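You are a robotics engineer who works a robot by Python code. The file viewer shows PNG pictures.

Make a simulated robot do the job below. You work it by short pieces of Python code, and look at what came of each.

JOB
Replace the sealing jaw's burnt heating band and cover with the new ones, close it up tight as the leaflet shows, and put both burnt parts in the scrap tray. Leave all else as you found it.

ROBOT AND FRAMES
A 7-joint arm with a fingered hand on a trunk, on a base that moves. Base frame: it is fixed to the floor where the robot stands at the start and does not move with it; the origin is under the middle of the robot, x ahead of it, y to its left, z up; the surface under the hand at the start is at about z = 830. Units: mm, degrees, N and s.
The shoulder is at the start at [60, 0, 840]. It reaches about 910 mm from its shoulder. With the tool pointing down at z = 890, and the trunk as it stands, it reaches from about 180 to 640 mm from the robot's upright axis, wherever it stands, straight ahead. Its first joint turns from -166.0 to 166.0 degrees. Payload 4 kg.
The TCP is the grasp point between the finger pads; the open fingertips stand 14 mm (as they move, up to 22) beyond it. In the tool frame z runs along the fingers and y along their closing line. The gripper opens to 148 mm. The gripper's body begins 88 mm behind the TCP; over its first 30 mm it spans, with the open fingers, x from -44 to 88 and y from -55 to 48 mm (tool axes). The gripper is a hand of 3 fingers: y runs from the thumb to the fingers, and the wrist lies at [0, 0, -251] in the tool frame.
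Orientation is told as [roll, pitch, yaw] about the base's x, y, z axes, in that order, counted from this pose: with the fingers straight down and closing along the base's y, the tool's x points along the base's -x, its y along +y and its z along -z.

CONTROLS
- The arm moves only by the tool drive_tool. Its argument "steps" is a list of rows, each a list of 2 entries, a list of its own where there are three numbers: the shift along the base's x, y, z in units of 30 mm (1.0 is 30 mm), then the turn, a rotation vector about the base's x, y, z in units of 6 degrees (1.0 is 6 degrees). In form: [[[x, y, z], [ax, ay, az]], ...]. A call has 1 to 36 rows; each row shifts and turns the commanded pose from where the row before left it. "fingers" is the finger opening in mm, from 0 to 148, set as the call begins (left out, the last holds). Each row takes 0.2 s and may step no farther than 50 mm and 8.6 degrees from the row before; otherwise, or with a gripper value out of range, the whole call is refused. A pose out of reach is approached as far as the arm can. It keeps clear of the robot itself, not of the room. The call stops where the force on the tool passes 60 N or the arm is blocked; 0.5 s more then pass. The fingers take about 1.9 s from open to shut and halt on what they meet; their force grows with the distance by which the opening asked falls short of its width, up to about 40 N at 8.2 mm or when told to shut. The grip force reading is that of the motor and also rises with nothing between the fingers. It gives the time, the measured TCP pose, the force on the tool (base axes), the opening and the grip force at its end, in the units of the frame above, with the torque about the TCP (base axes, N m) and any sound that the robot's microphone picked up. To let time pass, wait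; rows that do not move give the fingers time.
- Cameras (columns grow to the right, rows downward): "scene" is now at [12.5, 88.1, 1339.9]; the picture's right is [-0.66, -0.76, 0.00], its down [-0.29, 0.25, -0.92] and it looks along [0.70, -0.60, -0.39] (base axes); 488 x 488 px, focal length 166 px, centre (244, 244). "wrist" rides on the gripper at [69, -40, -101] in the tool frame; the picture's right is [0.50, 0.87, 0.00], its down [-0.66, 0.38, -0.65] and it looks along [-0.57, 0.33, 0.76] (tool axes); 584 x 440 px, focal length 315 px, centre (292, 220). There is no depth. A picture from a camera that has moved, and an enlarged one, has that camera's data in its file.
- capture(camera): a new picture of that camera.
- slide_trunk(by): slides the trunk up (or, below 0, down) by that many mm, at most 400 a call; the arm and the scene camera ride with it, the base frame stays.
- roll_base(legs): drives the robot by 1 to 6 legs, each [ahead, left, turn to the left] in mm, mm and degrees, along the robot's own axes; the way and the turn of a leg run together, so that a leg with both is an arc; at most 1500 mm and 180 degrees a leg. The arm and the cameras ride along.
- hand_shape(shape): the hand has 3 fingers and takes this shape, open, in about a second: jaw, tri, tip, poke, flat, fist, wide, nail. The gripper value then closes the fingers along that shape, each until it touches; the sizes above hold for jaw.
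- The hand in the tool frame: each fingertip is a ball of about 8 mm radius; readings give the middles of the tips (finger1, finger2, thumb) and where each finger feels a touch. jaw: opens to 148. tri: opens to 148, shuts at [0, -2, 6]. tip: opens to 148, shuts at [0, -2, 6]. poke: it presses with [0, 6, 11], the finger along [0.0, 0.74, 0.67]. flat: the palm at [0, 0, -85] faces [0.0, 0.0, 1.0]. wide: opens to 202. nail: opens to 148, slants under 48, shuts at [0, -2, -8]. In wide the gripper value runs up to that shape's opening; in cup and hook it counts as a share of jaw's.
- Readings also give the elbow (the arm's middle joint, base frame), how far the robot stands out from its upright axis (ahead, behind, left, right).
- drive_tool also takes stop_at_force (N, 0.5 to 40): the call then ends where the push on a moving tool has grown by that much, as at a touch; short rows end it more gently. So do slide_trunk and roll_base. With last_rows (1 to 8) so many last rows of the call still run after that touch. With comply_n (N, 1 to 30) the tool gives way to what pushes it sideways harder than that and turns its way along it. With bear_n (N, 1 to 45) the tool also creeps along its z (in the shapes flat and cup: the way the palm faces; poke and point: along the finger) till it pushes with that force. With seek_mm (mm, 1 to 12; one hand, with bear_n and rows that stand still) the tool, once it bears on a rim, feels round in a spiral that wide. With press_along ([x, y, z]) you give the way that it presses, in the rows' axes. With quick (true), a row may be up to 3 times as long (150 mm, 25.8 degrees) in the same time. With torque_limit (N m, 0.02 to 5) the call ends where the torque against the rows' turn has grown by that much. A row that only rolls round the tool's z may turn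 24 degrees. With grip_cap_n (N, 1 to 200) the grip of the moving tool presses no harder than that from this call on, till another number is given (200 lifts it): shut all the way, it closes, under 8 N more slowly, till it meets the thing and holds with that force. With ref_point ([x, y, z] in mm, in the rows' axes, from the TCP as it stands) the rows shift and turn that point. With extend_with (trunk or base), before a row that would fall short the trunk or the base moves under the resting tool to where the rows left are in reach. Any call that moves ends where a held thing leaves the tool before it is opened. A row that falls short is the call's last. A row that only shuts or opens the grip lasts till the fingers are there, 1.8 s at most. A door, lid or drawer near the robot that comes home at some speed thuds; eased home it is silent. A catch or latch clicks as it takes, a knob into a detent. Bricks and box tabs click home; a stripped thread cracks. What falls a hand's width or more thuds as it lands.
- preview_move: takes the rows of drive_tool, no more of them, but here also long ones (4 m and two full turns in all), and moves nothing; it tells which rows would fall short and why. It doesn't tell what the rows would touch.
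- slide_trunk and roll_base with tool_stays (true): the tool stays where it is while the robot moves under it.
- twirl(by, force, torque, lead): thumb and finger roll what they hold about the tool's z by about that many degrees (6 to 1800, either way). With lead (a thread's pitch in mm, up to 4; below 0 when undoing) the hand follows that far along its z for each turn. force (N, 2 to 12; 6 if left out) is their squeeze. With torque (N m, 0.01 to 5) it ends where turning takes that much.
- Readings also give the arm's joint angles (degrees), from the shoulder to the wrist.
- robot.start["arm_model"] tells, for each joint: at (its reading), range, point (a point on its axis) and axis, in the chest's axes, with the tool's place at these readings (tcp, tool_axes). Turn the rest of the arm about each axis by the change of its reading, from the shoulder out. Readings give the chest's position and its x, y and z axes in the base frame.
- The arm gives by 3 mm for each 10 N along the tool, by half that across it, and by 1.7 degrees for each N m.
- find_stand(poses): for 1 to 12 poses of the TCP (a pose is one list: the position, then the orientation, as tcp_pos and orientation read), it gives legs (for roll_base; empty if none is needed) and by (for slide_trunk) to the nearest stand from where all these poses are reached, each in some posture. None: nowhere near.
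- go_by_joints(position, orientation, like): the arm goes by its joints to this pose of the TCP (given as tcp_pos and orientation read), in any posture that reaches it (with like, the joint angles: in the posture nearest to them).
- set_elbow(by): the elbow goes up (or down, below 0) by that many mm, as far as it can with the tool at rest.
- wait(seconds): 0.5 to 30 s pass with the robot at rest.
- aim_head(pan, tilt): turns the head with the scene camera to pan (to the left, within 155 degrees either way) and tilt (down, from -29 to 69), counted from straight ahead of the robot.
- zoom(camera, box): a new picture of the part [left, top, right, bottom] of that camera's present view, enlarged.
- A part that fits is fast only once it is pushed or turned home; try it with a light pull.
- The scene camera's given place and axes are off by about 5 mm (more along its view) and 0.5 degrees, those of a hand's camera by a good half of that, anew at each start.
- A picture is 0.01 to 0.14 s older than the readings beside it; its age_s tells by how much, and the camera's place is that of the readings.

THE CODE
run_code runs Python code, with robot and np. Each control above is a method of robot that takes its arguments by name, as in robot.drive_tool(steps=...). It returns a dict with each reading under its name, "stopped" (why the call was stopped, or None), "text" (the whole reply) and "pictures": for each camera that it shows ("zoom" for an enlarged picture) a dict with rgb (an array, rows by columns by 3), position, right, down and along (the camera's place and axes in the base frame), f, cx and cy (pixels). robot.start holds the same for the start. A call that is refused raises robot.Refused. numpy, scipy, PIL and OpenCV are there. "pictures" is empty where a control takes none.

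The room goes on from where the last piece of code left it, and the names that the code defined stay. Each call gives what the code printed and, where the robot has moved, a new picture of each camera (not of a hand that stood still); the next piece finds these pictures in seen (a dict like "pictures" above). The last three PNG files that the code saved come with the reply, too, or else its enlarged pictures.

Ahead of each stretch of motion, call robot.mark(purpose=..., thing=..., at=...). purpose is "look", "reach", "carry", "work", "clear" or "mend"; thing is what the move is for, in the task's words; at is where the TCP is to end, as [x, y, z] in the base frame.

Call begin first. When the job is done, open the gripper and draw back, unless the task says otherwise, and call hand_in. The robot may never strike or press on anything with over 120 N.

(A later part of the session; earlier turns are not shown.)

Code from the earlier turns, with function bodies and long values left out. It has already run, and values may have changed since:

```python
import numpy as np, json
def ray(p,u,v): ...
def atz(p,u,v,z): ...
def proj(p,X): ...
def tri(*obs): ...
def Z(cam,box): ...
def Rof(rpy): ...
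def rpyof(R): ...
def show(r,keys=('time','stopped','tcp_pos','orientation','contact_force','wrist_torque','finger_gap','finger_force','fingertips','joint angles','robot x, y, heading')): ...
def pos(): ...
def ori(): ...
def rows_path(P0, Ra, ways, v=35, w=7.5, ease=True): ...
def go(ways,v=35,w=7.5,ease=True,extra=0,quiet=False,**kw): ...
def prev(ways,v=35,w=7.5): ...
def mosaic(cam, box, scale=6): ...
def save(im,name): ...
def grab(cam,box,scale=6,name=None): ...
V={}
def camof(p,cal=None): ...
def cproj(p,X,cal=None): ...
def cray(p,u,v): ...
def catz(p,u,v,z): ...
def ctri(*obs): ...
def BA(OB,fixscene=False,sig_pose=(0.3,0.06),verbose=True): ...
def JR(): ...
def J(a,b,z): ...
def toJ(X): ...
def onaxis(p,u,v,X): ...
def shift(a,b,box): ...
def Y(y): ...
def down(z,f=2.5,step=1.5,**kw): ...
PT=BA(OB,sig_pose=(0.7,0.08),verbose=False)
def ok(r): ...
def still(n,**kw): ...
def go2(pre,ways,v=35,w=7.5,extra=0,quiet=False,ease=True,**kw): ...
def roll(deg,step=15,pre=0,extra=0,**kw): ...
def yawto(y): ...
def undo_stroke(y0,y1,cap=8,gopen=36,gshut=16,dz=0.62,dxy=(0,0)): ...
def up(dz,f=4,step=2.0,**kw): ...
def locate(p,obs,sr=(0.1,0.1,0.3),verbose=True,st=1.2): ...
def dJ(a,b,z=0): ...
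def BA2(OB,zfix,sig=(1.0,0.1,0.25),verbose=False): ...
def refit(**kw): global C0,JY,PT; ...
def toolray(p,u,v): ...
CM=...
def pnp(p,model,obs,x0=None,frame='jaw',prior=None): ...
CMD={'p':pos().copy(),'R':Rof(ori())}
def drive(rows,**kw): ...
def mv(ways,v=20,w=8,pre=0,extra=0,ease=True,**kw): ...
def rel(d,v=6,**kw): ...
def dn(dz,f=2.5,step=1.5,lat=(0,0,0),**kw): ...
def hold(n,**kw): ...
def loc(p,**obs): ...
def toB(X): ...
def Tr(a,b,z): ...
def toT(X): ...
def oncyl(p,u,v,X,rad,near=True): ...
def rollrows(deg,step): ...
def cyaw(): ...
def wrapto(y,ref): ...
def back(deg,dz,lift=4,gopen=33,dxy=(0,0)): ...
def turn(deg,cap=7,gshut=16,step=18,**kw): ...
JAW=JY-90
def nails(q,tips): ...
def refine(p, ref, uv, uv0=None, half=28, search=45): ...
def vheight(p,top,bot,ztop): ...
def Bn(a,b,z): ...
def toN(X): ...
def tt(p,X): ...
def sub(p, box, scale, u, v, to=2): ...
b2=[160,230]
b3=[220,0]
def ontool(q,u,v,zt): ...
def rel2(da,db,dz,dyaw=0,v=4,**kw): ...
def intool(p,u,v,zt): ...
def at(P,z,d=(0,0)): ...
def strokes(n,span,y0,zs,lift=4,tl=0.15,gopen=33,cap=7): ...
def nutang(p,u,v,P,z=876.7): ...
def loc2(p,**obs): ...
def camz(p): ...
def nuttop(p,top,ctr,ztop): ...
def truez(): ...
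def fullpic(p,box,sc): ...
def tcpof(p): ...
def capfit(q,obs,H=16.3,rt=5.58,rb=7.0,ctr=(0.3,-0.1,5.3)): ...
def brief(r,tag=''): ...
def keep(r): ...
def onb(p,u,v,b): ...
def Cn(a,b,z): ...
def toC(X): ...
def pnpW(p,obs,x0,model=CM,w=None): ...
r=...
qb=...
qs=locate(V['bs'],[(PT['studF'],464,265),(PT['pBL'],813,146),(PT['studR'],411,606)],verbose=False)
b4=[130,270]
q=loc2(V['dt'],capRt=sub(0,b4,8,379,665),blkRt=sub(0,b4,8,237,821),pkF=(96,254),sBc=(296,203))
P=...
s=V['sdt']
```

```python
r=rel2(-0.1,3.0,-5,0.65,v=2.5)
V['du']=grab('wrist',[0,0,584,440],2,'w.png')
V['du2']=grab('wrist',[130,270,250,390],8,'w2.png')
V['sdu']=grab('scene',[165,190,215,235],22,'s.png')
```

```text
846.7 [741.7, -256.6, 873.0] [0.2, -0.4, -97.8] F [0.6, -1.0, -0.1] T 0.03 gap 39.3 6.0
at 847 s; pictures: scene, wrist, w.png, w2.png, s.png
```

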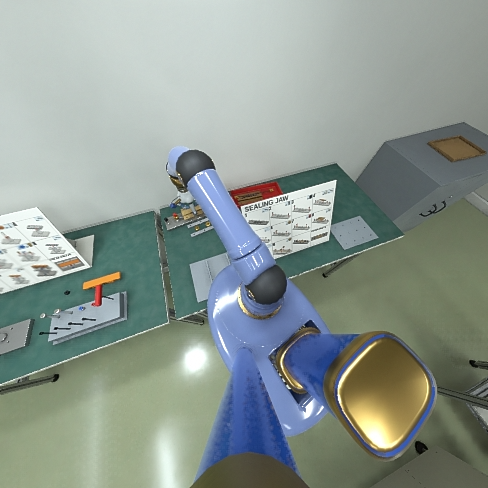

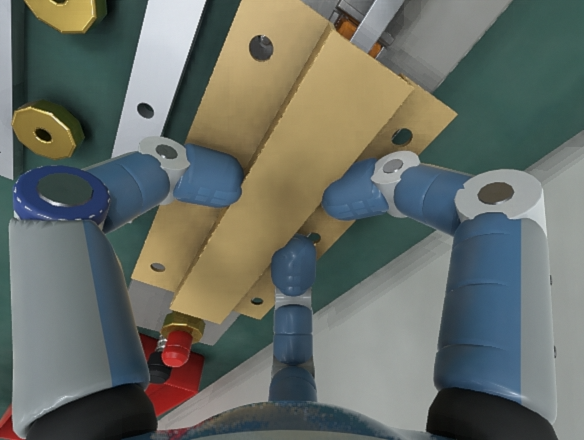

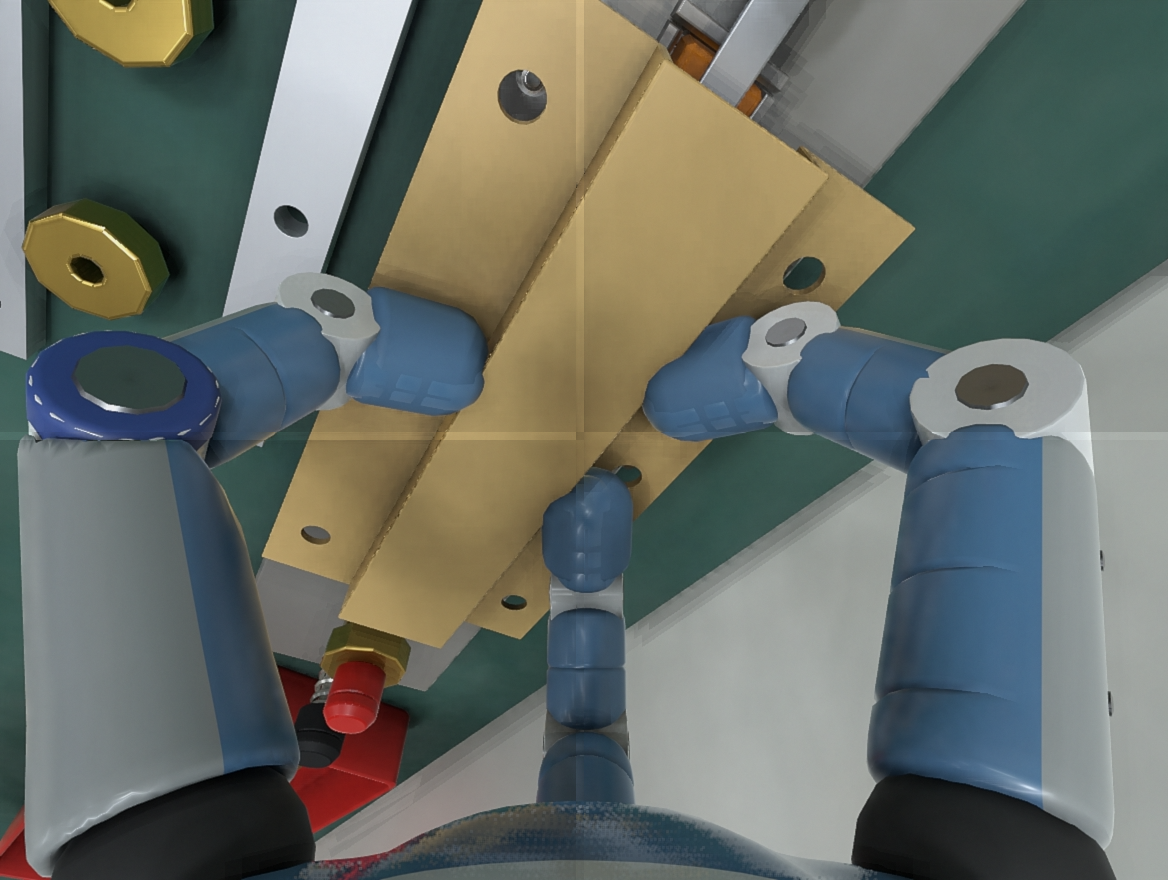

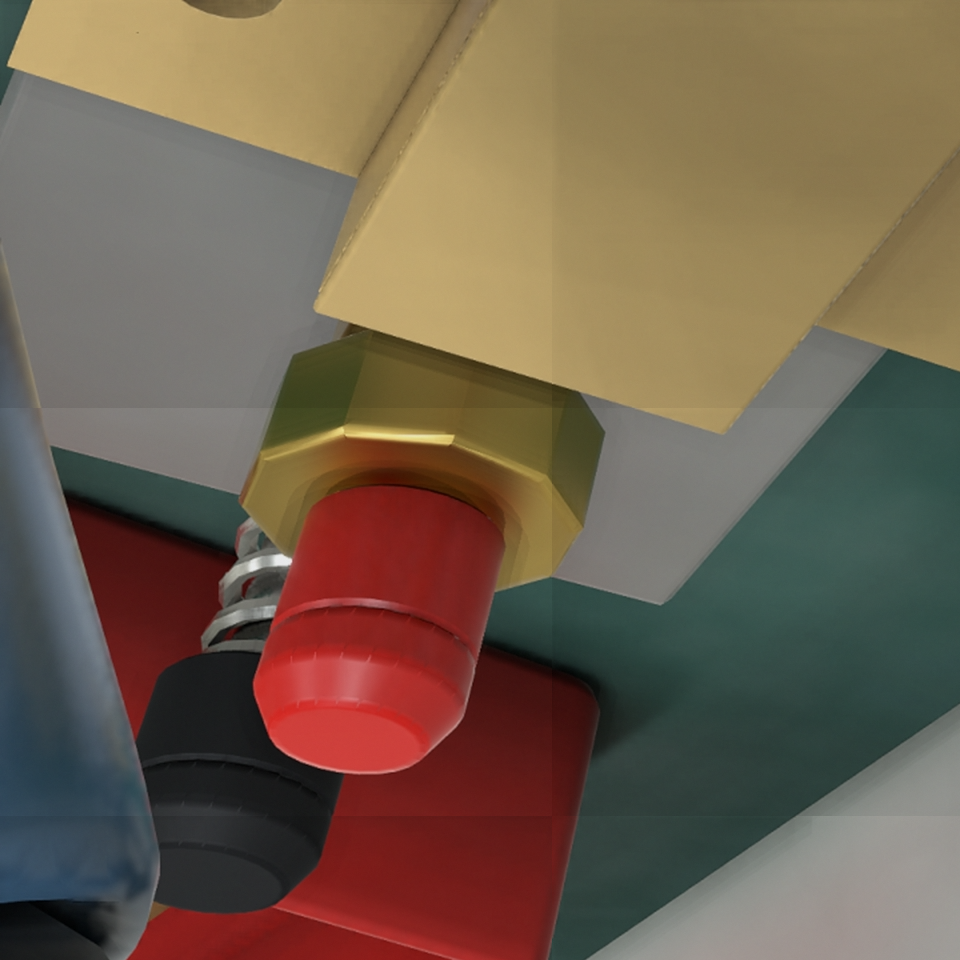

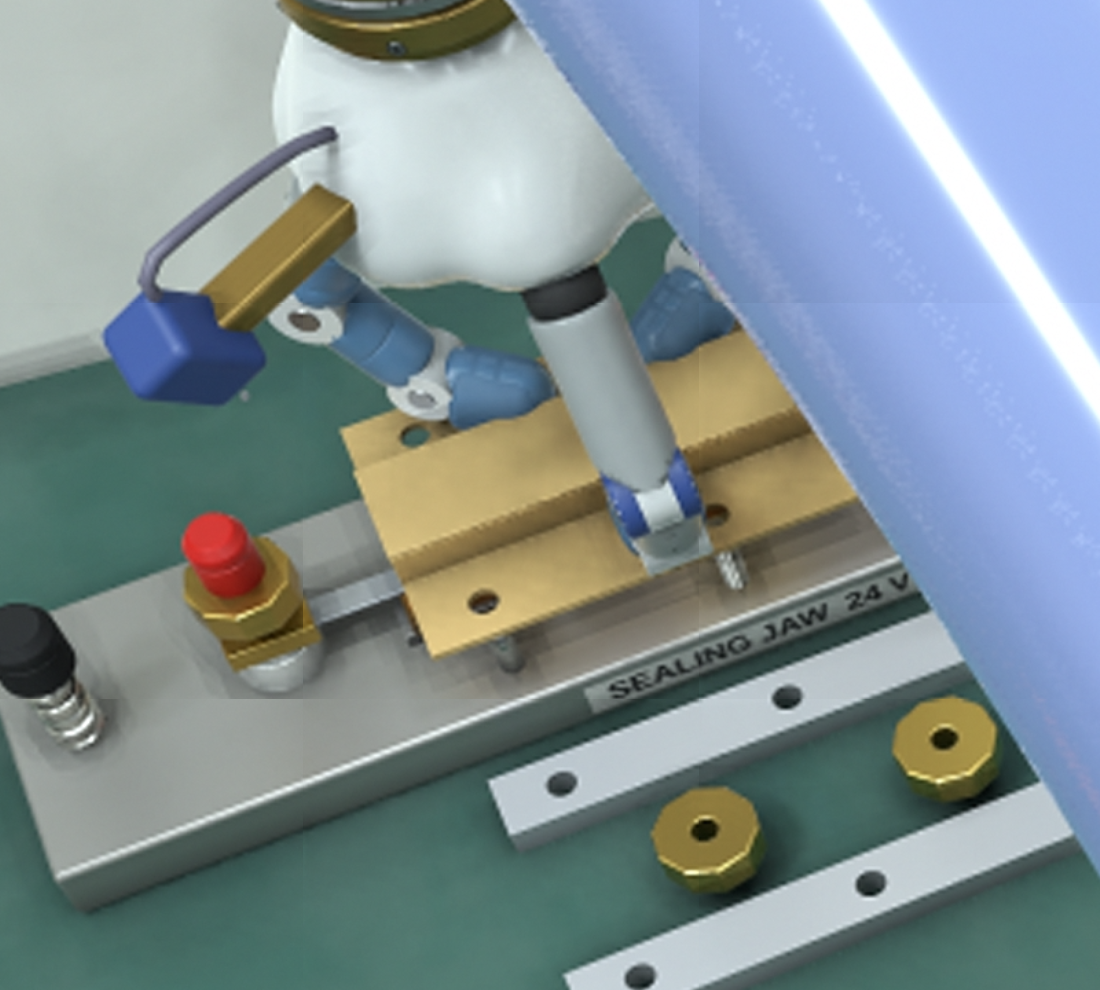

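```python
V['du3']=grab('wrist',[240,27,280,67],20,'w3.png')
q=loc2(V['du'],capRt=sub(0,b4,8,349,740),blkRt=sub(0,b4,8,210,881),pkF=(86,270),sBc=(291,221),pFL=(533,76))
x,P=pnp(q,CM,dict(hFL=(522,95),hBL=(804,273),hFR=(316,535),hBR=(514,602),fBL=(915,229),fBR=(521,638),fFR=(262,556),tFR=(338.5,617),tBR=(441,648),tBL=(828,175)),x0=[0,0,875,0,0,0])
print({k:P[k].round(1).tolist() for k in ['hF','hB','hFL','hBL','hFR','hBR']})
s=V['sdu']
print('hFL',toJ(catz(s,483,601,P['hFL'][2])),'hF',toJ(catz(s,714,516,P['hF'][2])),'hBL',toJ(catz(s,414,434,P['hBL'][2])))
print('tri',toJ(ctri((q,522,95),(s,483,601))[0]),toJ(ctri((q,804,273),(s,414,434))[0]))
```

```text
res [[0.6, 0.3], [-0.5, -1.2], [-0.4, 0.4], [-0.4, -0.2], [0.3, 0.3]] tcp(jaw) [  8.6  11.5 871.6] rpy [  0.2  -0.4 -97.9] true-cmd [-0.2 -3.  -1.4]
pose (jaw a,b,z, rot about a,b,z) [-0.94, -0.68, 869.99, -0.08, -0.75, -0.14] res [-0.5, 0.9, 0.7, 2.2, -0.4, -0.3, -0.1, 0.5, -1.0, -2.7, -2.4, 0.4, 2.0, 0.3, 0.1, -0.4, -0.5, -0.5, 1.4, -0.4]
{'hF': [-29.0, -0.6, 871.6], 'hB': [27.0, -0.7, 872.4], 'hFL': [-28.8, 57.5, 871.5], 'hBL': [27.2, 57.4, 872.3], 'hFR': [-29.1, -58.7, 871.7], 'hBR': [26.9, -58.8, 872.4]}
hFL [-27.4  58.2 871.5] hF [-27.9  -0.1 871.6] hBL [ 29.   58.  872.3]
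tri [-28.9  58.1 873.2] [ 25.   58.1 876. ]
at 847 s; pictures: w3.png
```

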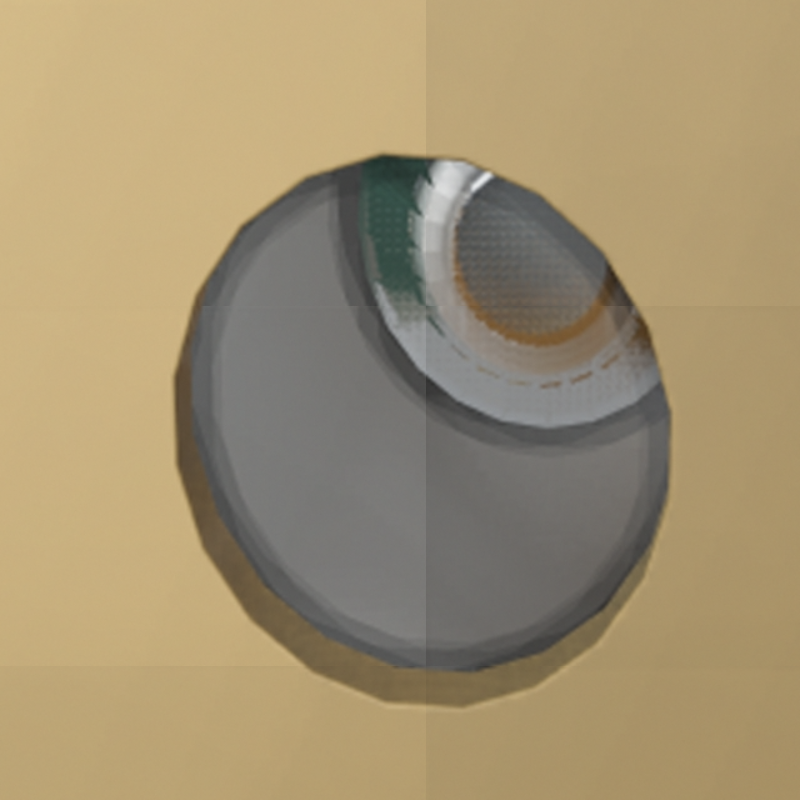

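```python
r=dn(26,f=3.5,step=2,lat=dJ(0.8,0.4,0))
print(toJ(pos()))
V['dv']=grab('wrist',[0,0,584,440],2,'w.png')
V['sdv']=grab('scene',[165,190,215,235],22,'s.png')
```

```text
time: 850.4
tcp_pos: [742.2, -256.1, 848.8]
orientation: [0.3, -0.2, -97.8]
contact_force: [0.5, -0.9, 0.9]
wrist_torque: [0.07, -0.04, -0.01]
finger_gap: 39.5
finger_force: 5.9
fingertips: [[17.2, 10.9, -8.3], [-18.6, 11.1, -9.6], [0.2, -30.5, -8.3]]
touch: [[16.8, 5.6, -5.5], [-17.4, 6.5, -4.5], [-0.5, -25.0, -7.4]]
joint angles: [-1.7, 58.8, -1.9, 71.3, 1.7, 49.7, 7.4]
joints allow a turn about the tool's z of: [190.0, -210.0]
robot x, y, heading: [102.9, -263.3, 0.1]
stopped in row 14: the force on the tool changed by as much as was asked; the commanded pose now lies on the row's line, as far along as the tool got
[  9.3  12.8 848.8]
at 850 s; pictures: scene, wrist, w.png, s.png
```

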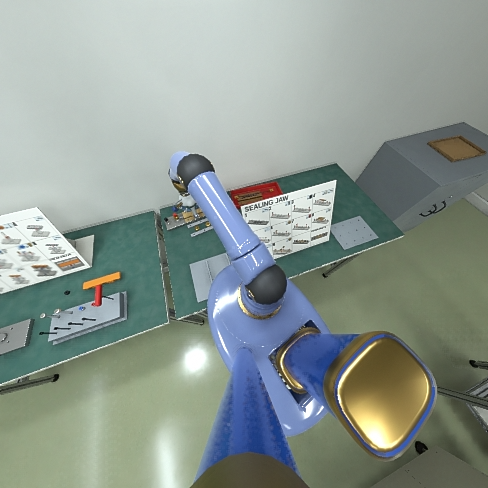

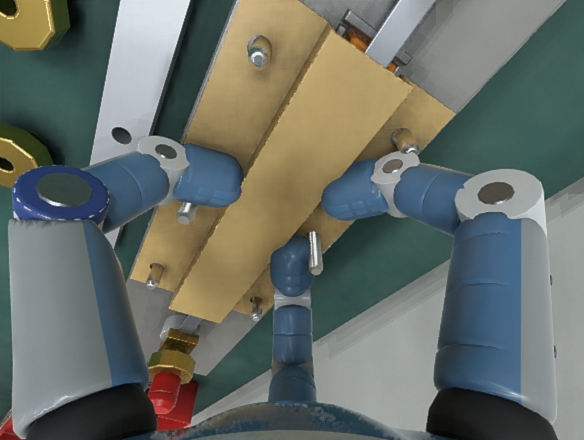

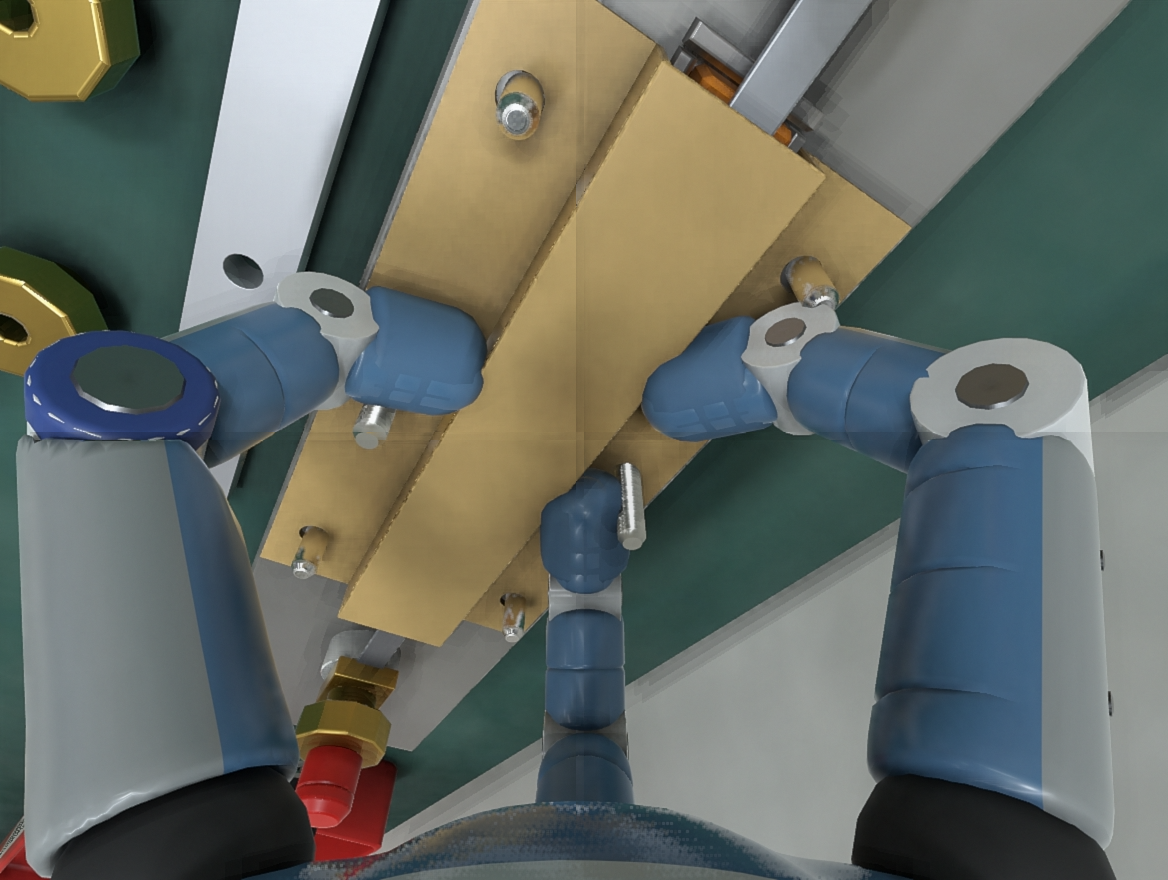

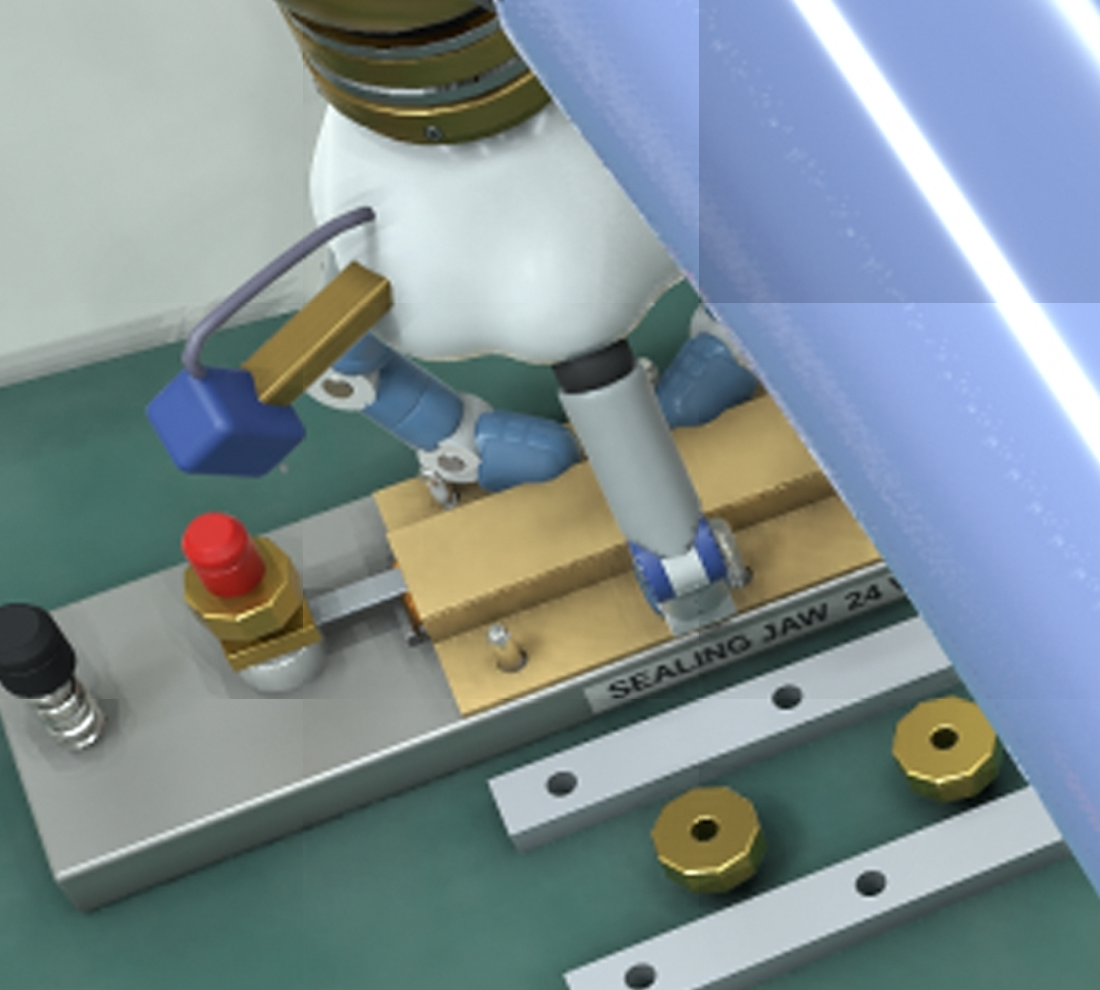

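```python
robot.mark(purpose='clear',thing='new cover',at=list(map(float,J(9,12,900))))
r=ok(mv([(CMD['p']+[0,0,30],None)],v=8,pre=2,fingers=45))
robot.mark(purpose='reach',thing='rear clamp strip',at=list(map(float,J(-106.5,0.5,839.5))))
r=ok(mv([(J(0,10,905),Y(JAW)),(J(-70,3,925),Y(JAW))],v=22))
r=keep(robot.hand_shape(shape='wide'));brief(r)
r=ok(mv([(J(-104,0.5,905),Y(JAW)),(J(-106.5,0.5,868),Y(JAW))],v=16,fingers=186,grip_cap_n=7));show(r)
V['dw']=grab('wrist',[0,0,584,440],2,'w.png')
V['sdw']=grab('scene',[165,195,225,245],18,'s.png')
```

```text
853.1 [742.4, -256.2, 877.5] [0.3, -0.4, -97.8] F [0.2, -0.1, -0.2] T 0.01 gap 47.4 0.0  
 854.9 [661.8, -257.4, 923.6] [0.4, -0.4, -97.8] F [-0.2, -0.5, -0.2] T 0.02 gap 47.4 0.1  
 855.8 [661.9, -257.0, 923.5] [0.3, -0.4, -97.8] F [-0.2, -0.2, 0.0] T 0.0 gap 200.0 0.0  
 857.6 [624.7, -253.5, 867.1] [0.3, -0.4, -97.8] F [0.2, -0.9, 0.7] T -0.02 gap 186.5 0.1  
time: 857.6
tcp_pos: [624.7, -253.5, 867.1]
orientation: [0.3, -0.4, -97.8]
contact_force: [0.2, -0.9, 0.7]
wrist_torque: [0.04, 0.02, -0.02]
finger_gap: 186.5
finger_force: 0.1
fingertips: [[88.1, 50.0, -7.1], [-86.8, 50.4, -7.8], [-0.3, -100.4, -7.2]]
joint angles: [-2.8, 41.3, -2.0, 104.7, 1.6, 34.0, 7.8]
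joints allow a turn about the tool's z of: [210.0, -230.0]
robot x, y, heading: [102.9, -263.3, 0.1]
at 858 s; pictures: scene, wrist, w.png, s.png
```

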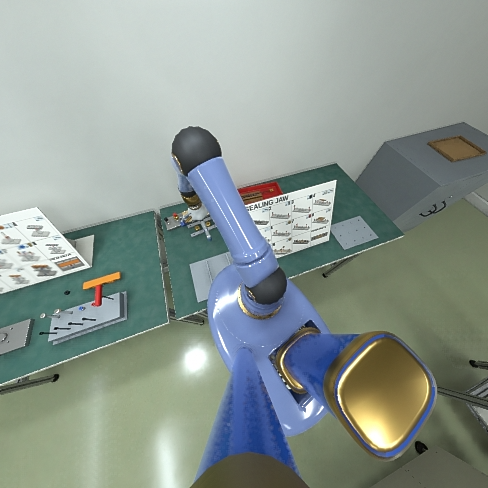

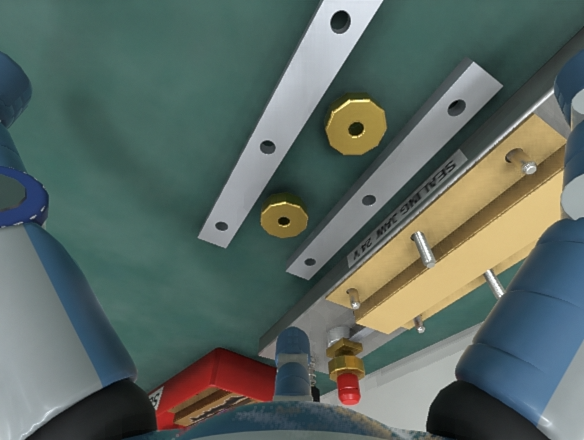

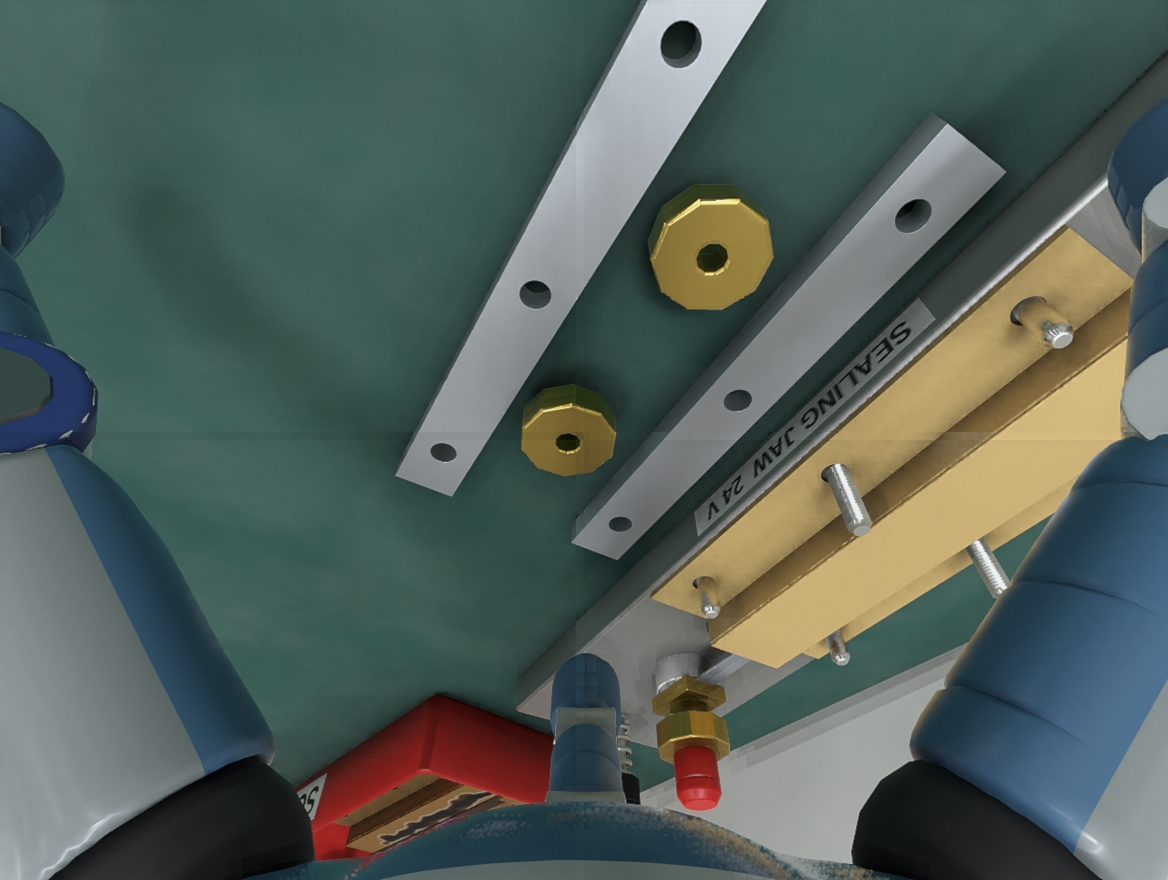

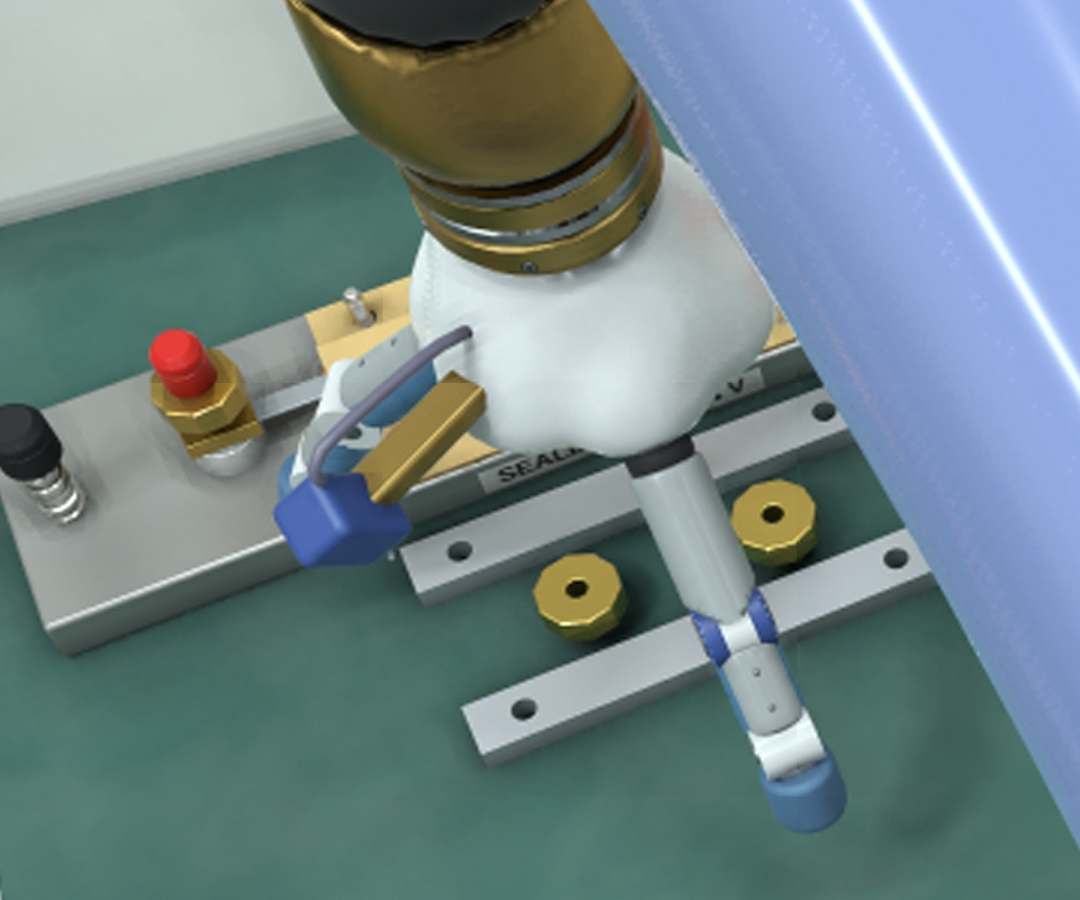

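```python
q=loc2(V['dw'],pFL=(1061,341),studF=(862,529),pFR=(711,613),pBR=(841,660),capRt=(699,801))
for nm,pts in [('rear',[(913,215),(737,400),(620,524)]),('front',[(681,43),(535,294),(443,452)])]:
    X=[toJ(catz(q,u,v,837.5)) for u,v in pts];print(nm,[x[:2].round(1).tolist() for x in X],np.degrees(np.arctan2(-(X[0]-X[2])[0],(X[0]-X[2])[1])))
PT['pkB']=catz(q,712,258,846.3);print('nutB',toJ(PT['pkB']),'nutF',toJ(catz(q,568,442,846.3)))
x,P=pnp(q,CM,dict(fFL=(1068,226),fFR=(651,596),tFR=(712,646),tBR=(778,668)),x0=[0,0,845.5,0,0,0],prior=lambda x:np.r_[x[3:5]*3])
for k in ['s','t','x','y','u']:
    print(k,toJ(V[k]['tcp']),V[k]['tips'])
```

```text
res [[0.1, -0.3], [-0.8, 0.7], [-0.2, -1.0], [0.2, 0.0], [0.5, 0.9]] tcp(jaw) [-107.2   -1.6  867.7] rpy [  0.3  -0.4 -97.7] true-cmd [-0.7 -2.1 -0.3]
rear [[-61.1, 58.9], [-61.2, 0.4], [-60.9, -58.1]] 0.11919161919786248
front [[-122.9, 59.2], [-122.3, 0.8], [-121.8, -57.7]] 0.5470902010975854
nutB [-95.8  31.8 846.3] nutF [-96.3 -28.9 846.3]
pose (jaw a,b,z, rot about a,b,z) [-1.73, 0.32, 846.41, 0.02, -0.29, 0.55] res [0.1, -0.2, 1.0, 2.1, -0.4, -1.1, -0.8, -0.6, 0.1, -0.9]
s [-71.1   1.  853.5] [[ 80.4  44.3  -0.4]
 [-80.6  44.4   0.1]
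 [  0.1 -85.2   1.1]]
t [-74.    1.5 879.2] [[ 79.8  42.7   0.1]
 [-80.3  42.9   1.5]
 [  0.1 -85.2   1.1]]
x [-16.4  -0.1 852.6] [[ 80.9  44.8  -0.7]
 [-79.6  43.5   0. ]
 [  0.2 -85.2   2.5]]
y [-17.8  -1.9 881.6] [[ 80.8  43.8   0. ]
 [-80.1  43.    0.1]
 [  0.2 -85.2   2.5]]
u [-169.2    1.9  839.5] [[ 79.8  42.7   0.1]
 [-80.3  42.9   1.5]
 [  0.1 -85.2   1.1]]
at 858 s; pictures: none, as the robot has not moved
```

```python
t=CMD['p']+dJ(1.2,2.0,0)
r=ok(mv([(at(t,858),Y(JAW-0.45)),(at(t,839.2),Y(JAW-0.45))],v=8,stop_at_force=6))
r=hold(5,fingers=162,grip_cap_n=7)
V['dx']=grab('wrist',[0,0,584,440],2,'w.png')
```

```text
859.2 [627.5, -252.4, 838.7] [0.2, -0.4, -98.3] F [-0.1, -0.3, 1.2] T 0.0 gap 186.5 0.0  
time: 865.1
tcp_pos: [625.0, -250.8, 838.9]
orientation: [0.1, -0.5, -98.3]
contact_force: [0.3, 0.0, 2.5]
mean force: [0.21, -0.46, 2.3]
wrist_torque: [-0.04, 0.04, -0.02]
finger_gap: 167.7
finger_force: 6.9
fingertips: [[79.3, 43.7, -0.6], [-79.7, 43.3, 1.2], [-0.1, -87.6, 1.6]]
touch: [[74.8, 42.6, 0.3], [-72.8, 42.7, 0.9], [0.9, -87.8, 8.4]]
joint angles: [-3.1, 45.2, -2.0, 103.9, 1.9, 31.0, 8.4]
joints allow a turn about the tool's z of: [210.0, -230.0]
robot x, y, heading: [102.9, -263.3, 0.1]
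at 865 s; pictures: scene, wrist, w.png
```

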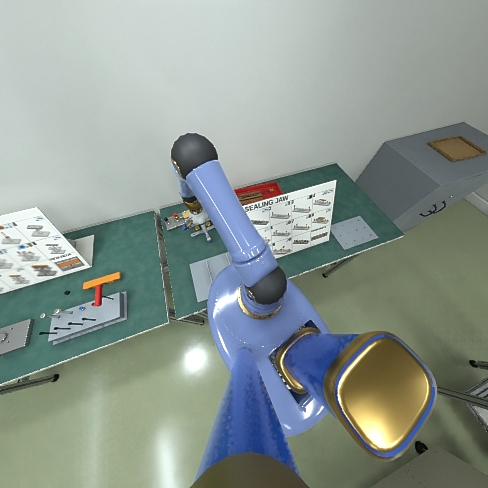

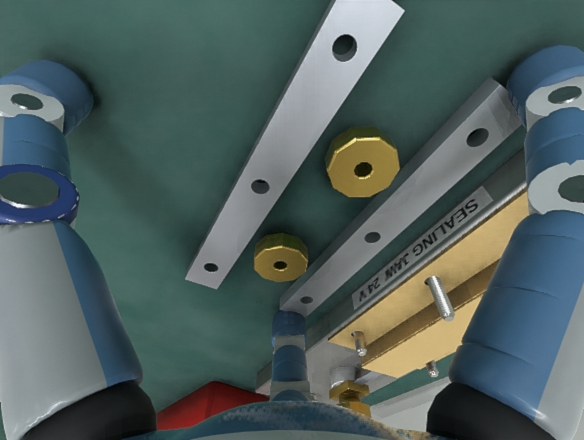

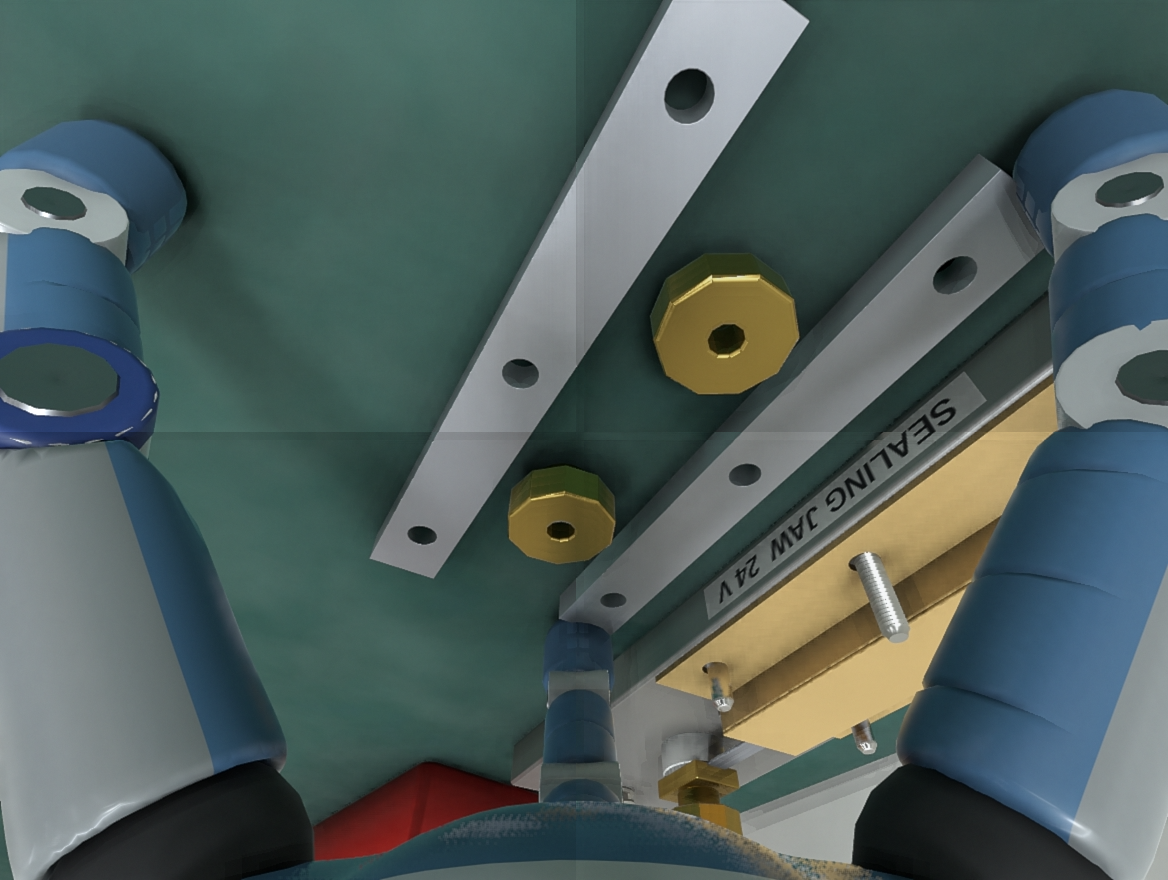

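```python
robot.mark(purpose='carry',thing='rear clamp strip',at=list(map(float,J(28-43.5,0,856))))
r=mv([(CMD['p']+[0,0,26],None)],v=6);show(r)
V['dy']=grab('wrist',[0,0,584,440],2,'w.png')
```

```text
866.8 [627.2, -251.4, 863.9] [0.2, -0.4, -98.3] F [0.8, -0.7, -0.6] T 0.0 gap 167.0 7.8  
time: 866.8
tcp_pos: [627.2, -251.4, 863.9]
orientation: [0.2, -0.4, -98.3]
contact_force: [0.8, -0.7, -0.6]
wrist_torque: [0.04, 0.01, 0.0]
finger_gap: 167.0
finger_force: 7.8
fingertips: [[79.6, 42.2, -0.2], [-79.5, 42.0, 0.9], [-0.1, -86.2, 3.5]]
touch: [[75.0, 41.8, 0.9], [-73.1, 42.1, 1.9], -]
joint angles: [-3.1, 41.8, -2.1, 104.4, 1.8, 33.7, 8.3]
joints allow a turn about the tool's z of: [210.0, -230.0]
robot x, y, heading: [102.9, -263.3, 0.1]
at 867 s; pictures: scene, wrist, w.png
```

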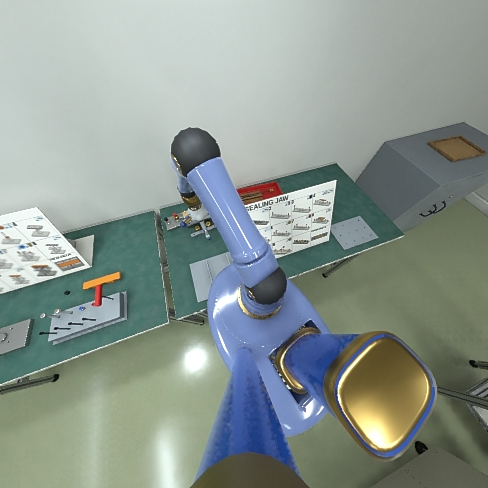

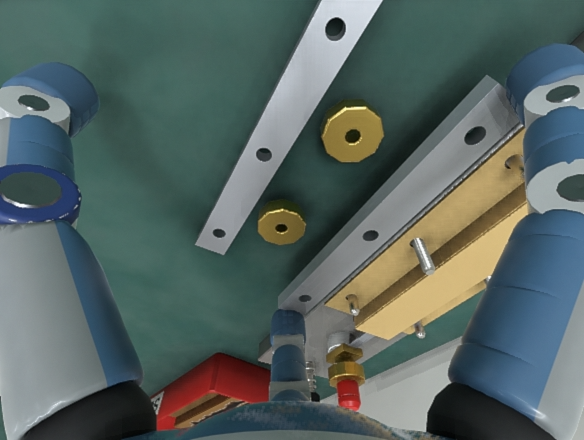

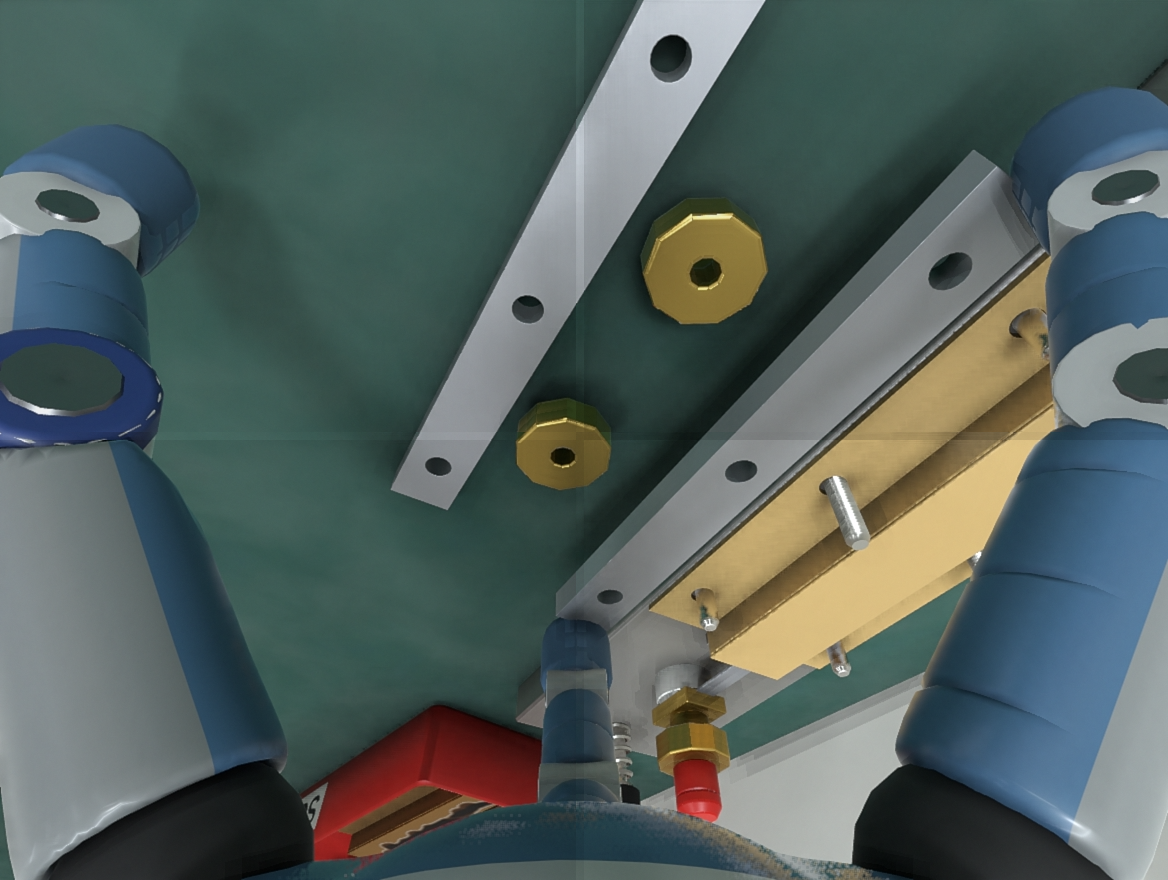

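```python
r=ok(mv([(J(-98,0.4,893),None),(J(-70,0.4,897),None),(J(-20,0.4,897),None),(J(-15,0.4,890),None),(J(-15,0.4,882),None)],v=14));show(r)
V['dz']=grab('wrist',[0,0,584,440],2,'w.png')
V['dz2']=grab('wrist',[440,60,550,180],8,'w2.png')
V['sdz']=grab('scene',[165,190,215,235],22,'s.png')
```

```text
869.4 [716.9, -266.0, 880.7] [0.1, -0.4, -98.3] F [-0.6, 0.5, -0.2] T 0.01 gap 166.9 7.2  
time: 869.4
tcp_pos: [716.9, -266.0, 880.7]
orientation: [0.1, -0.4, -98.3]
contact_force: [-0.6, 0.5, -0.2]
wrist_torque: [0.01, 0.02, 0.01]
finger_gap: 166.9
finger_force: 7.2
fingertips: [[79.6, 42.2, -0.2], [-79.5, 42.0, 0.9], [-0.1, -86.2, 3.5]]
touch: [[74.2, 41.7, 1.5], [-72.5, 42.0, 1.9], -]
joint angles: [-1.0, 51.3, -2.2, 80.3, 1.7, 48.4, 6.8]
joints allow a turn about the tool's z of: [200.0, -210.0]
robot x, y, heading: [102.9, -263.3, 0.1]
at 869 s; pictures: scene, wrist, w.png, w2.png, s.png
```

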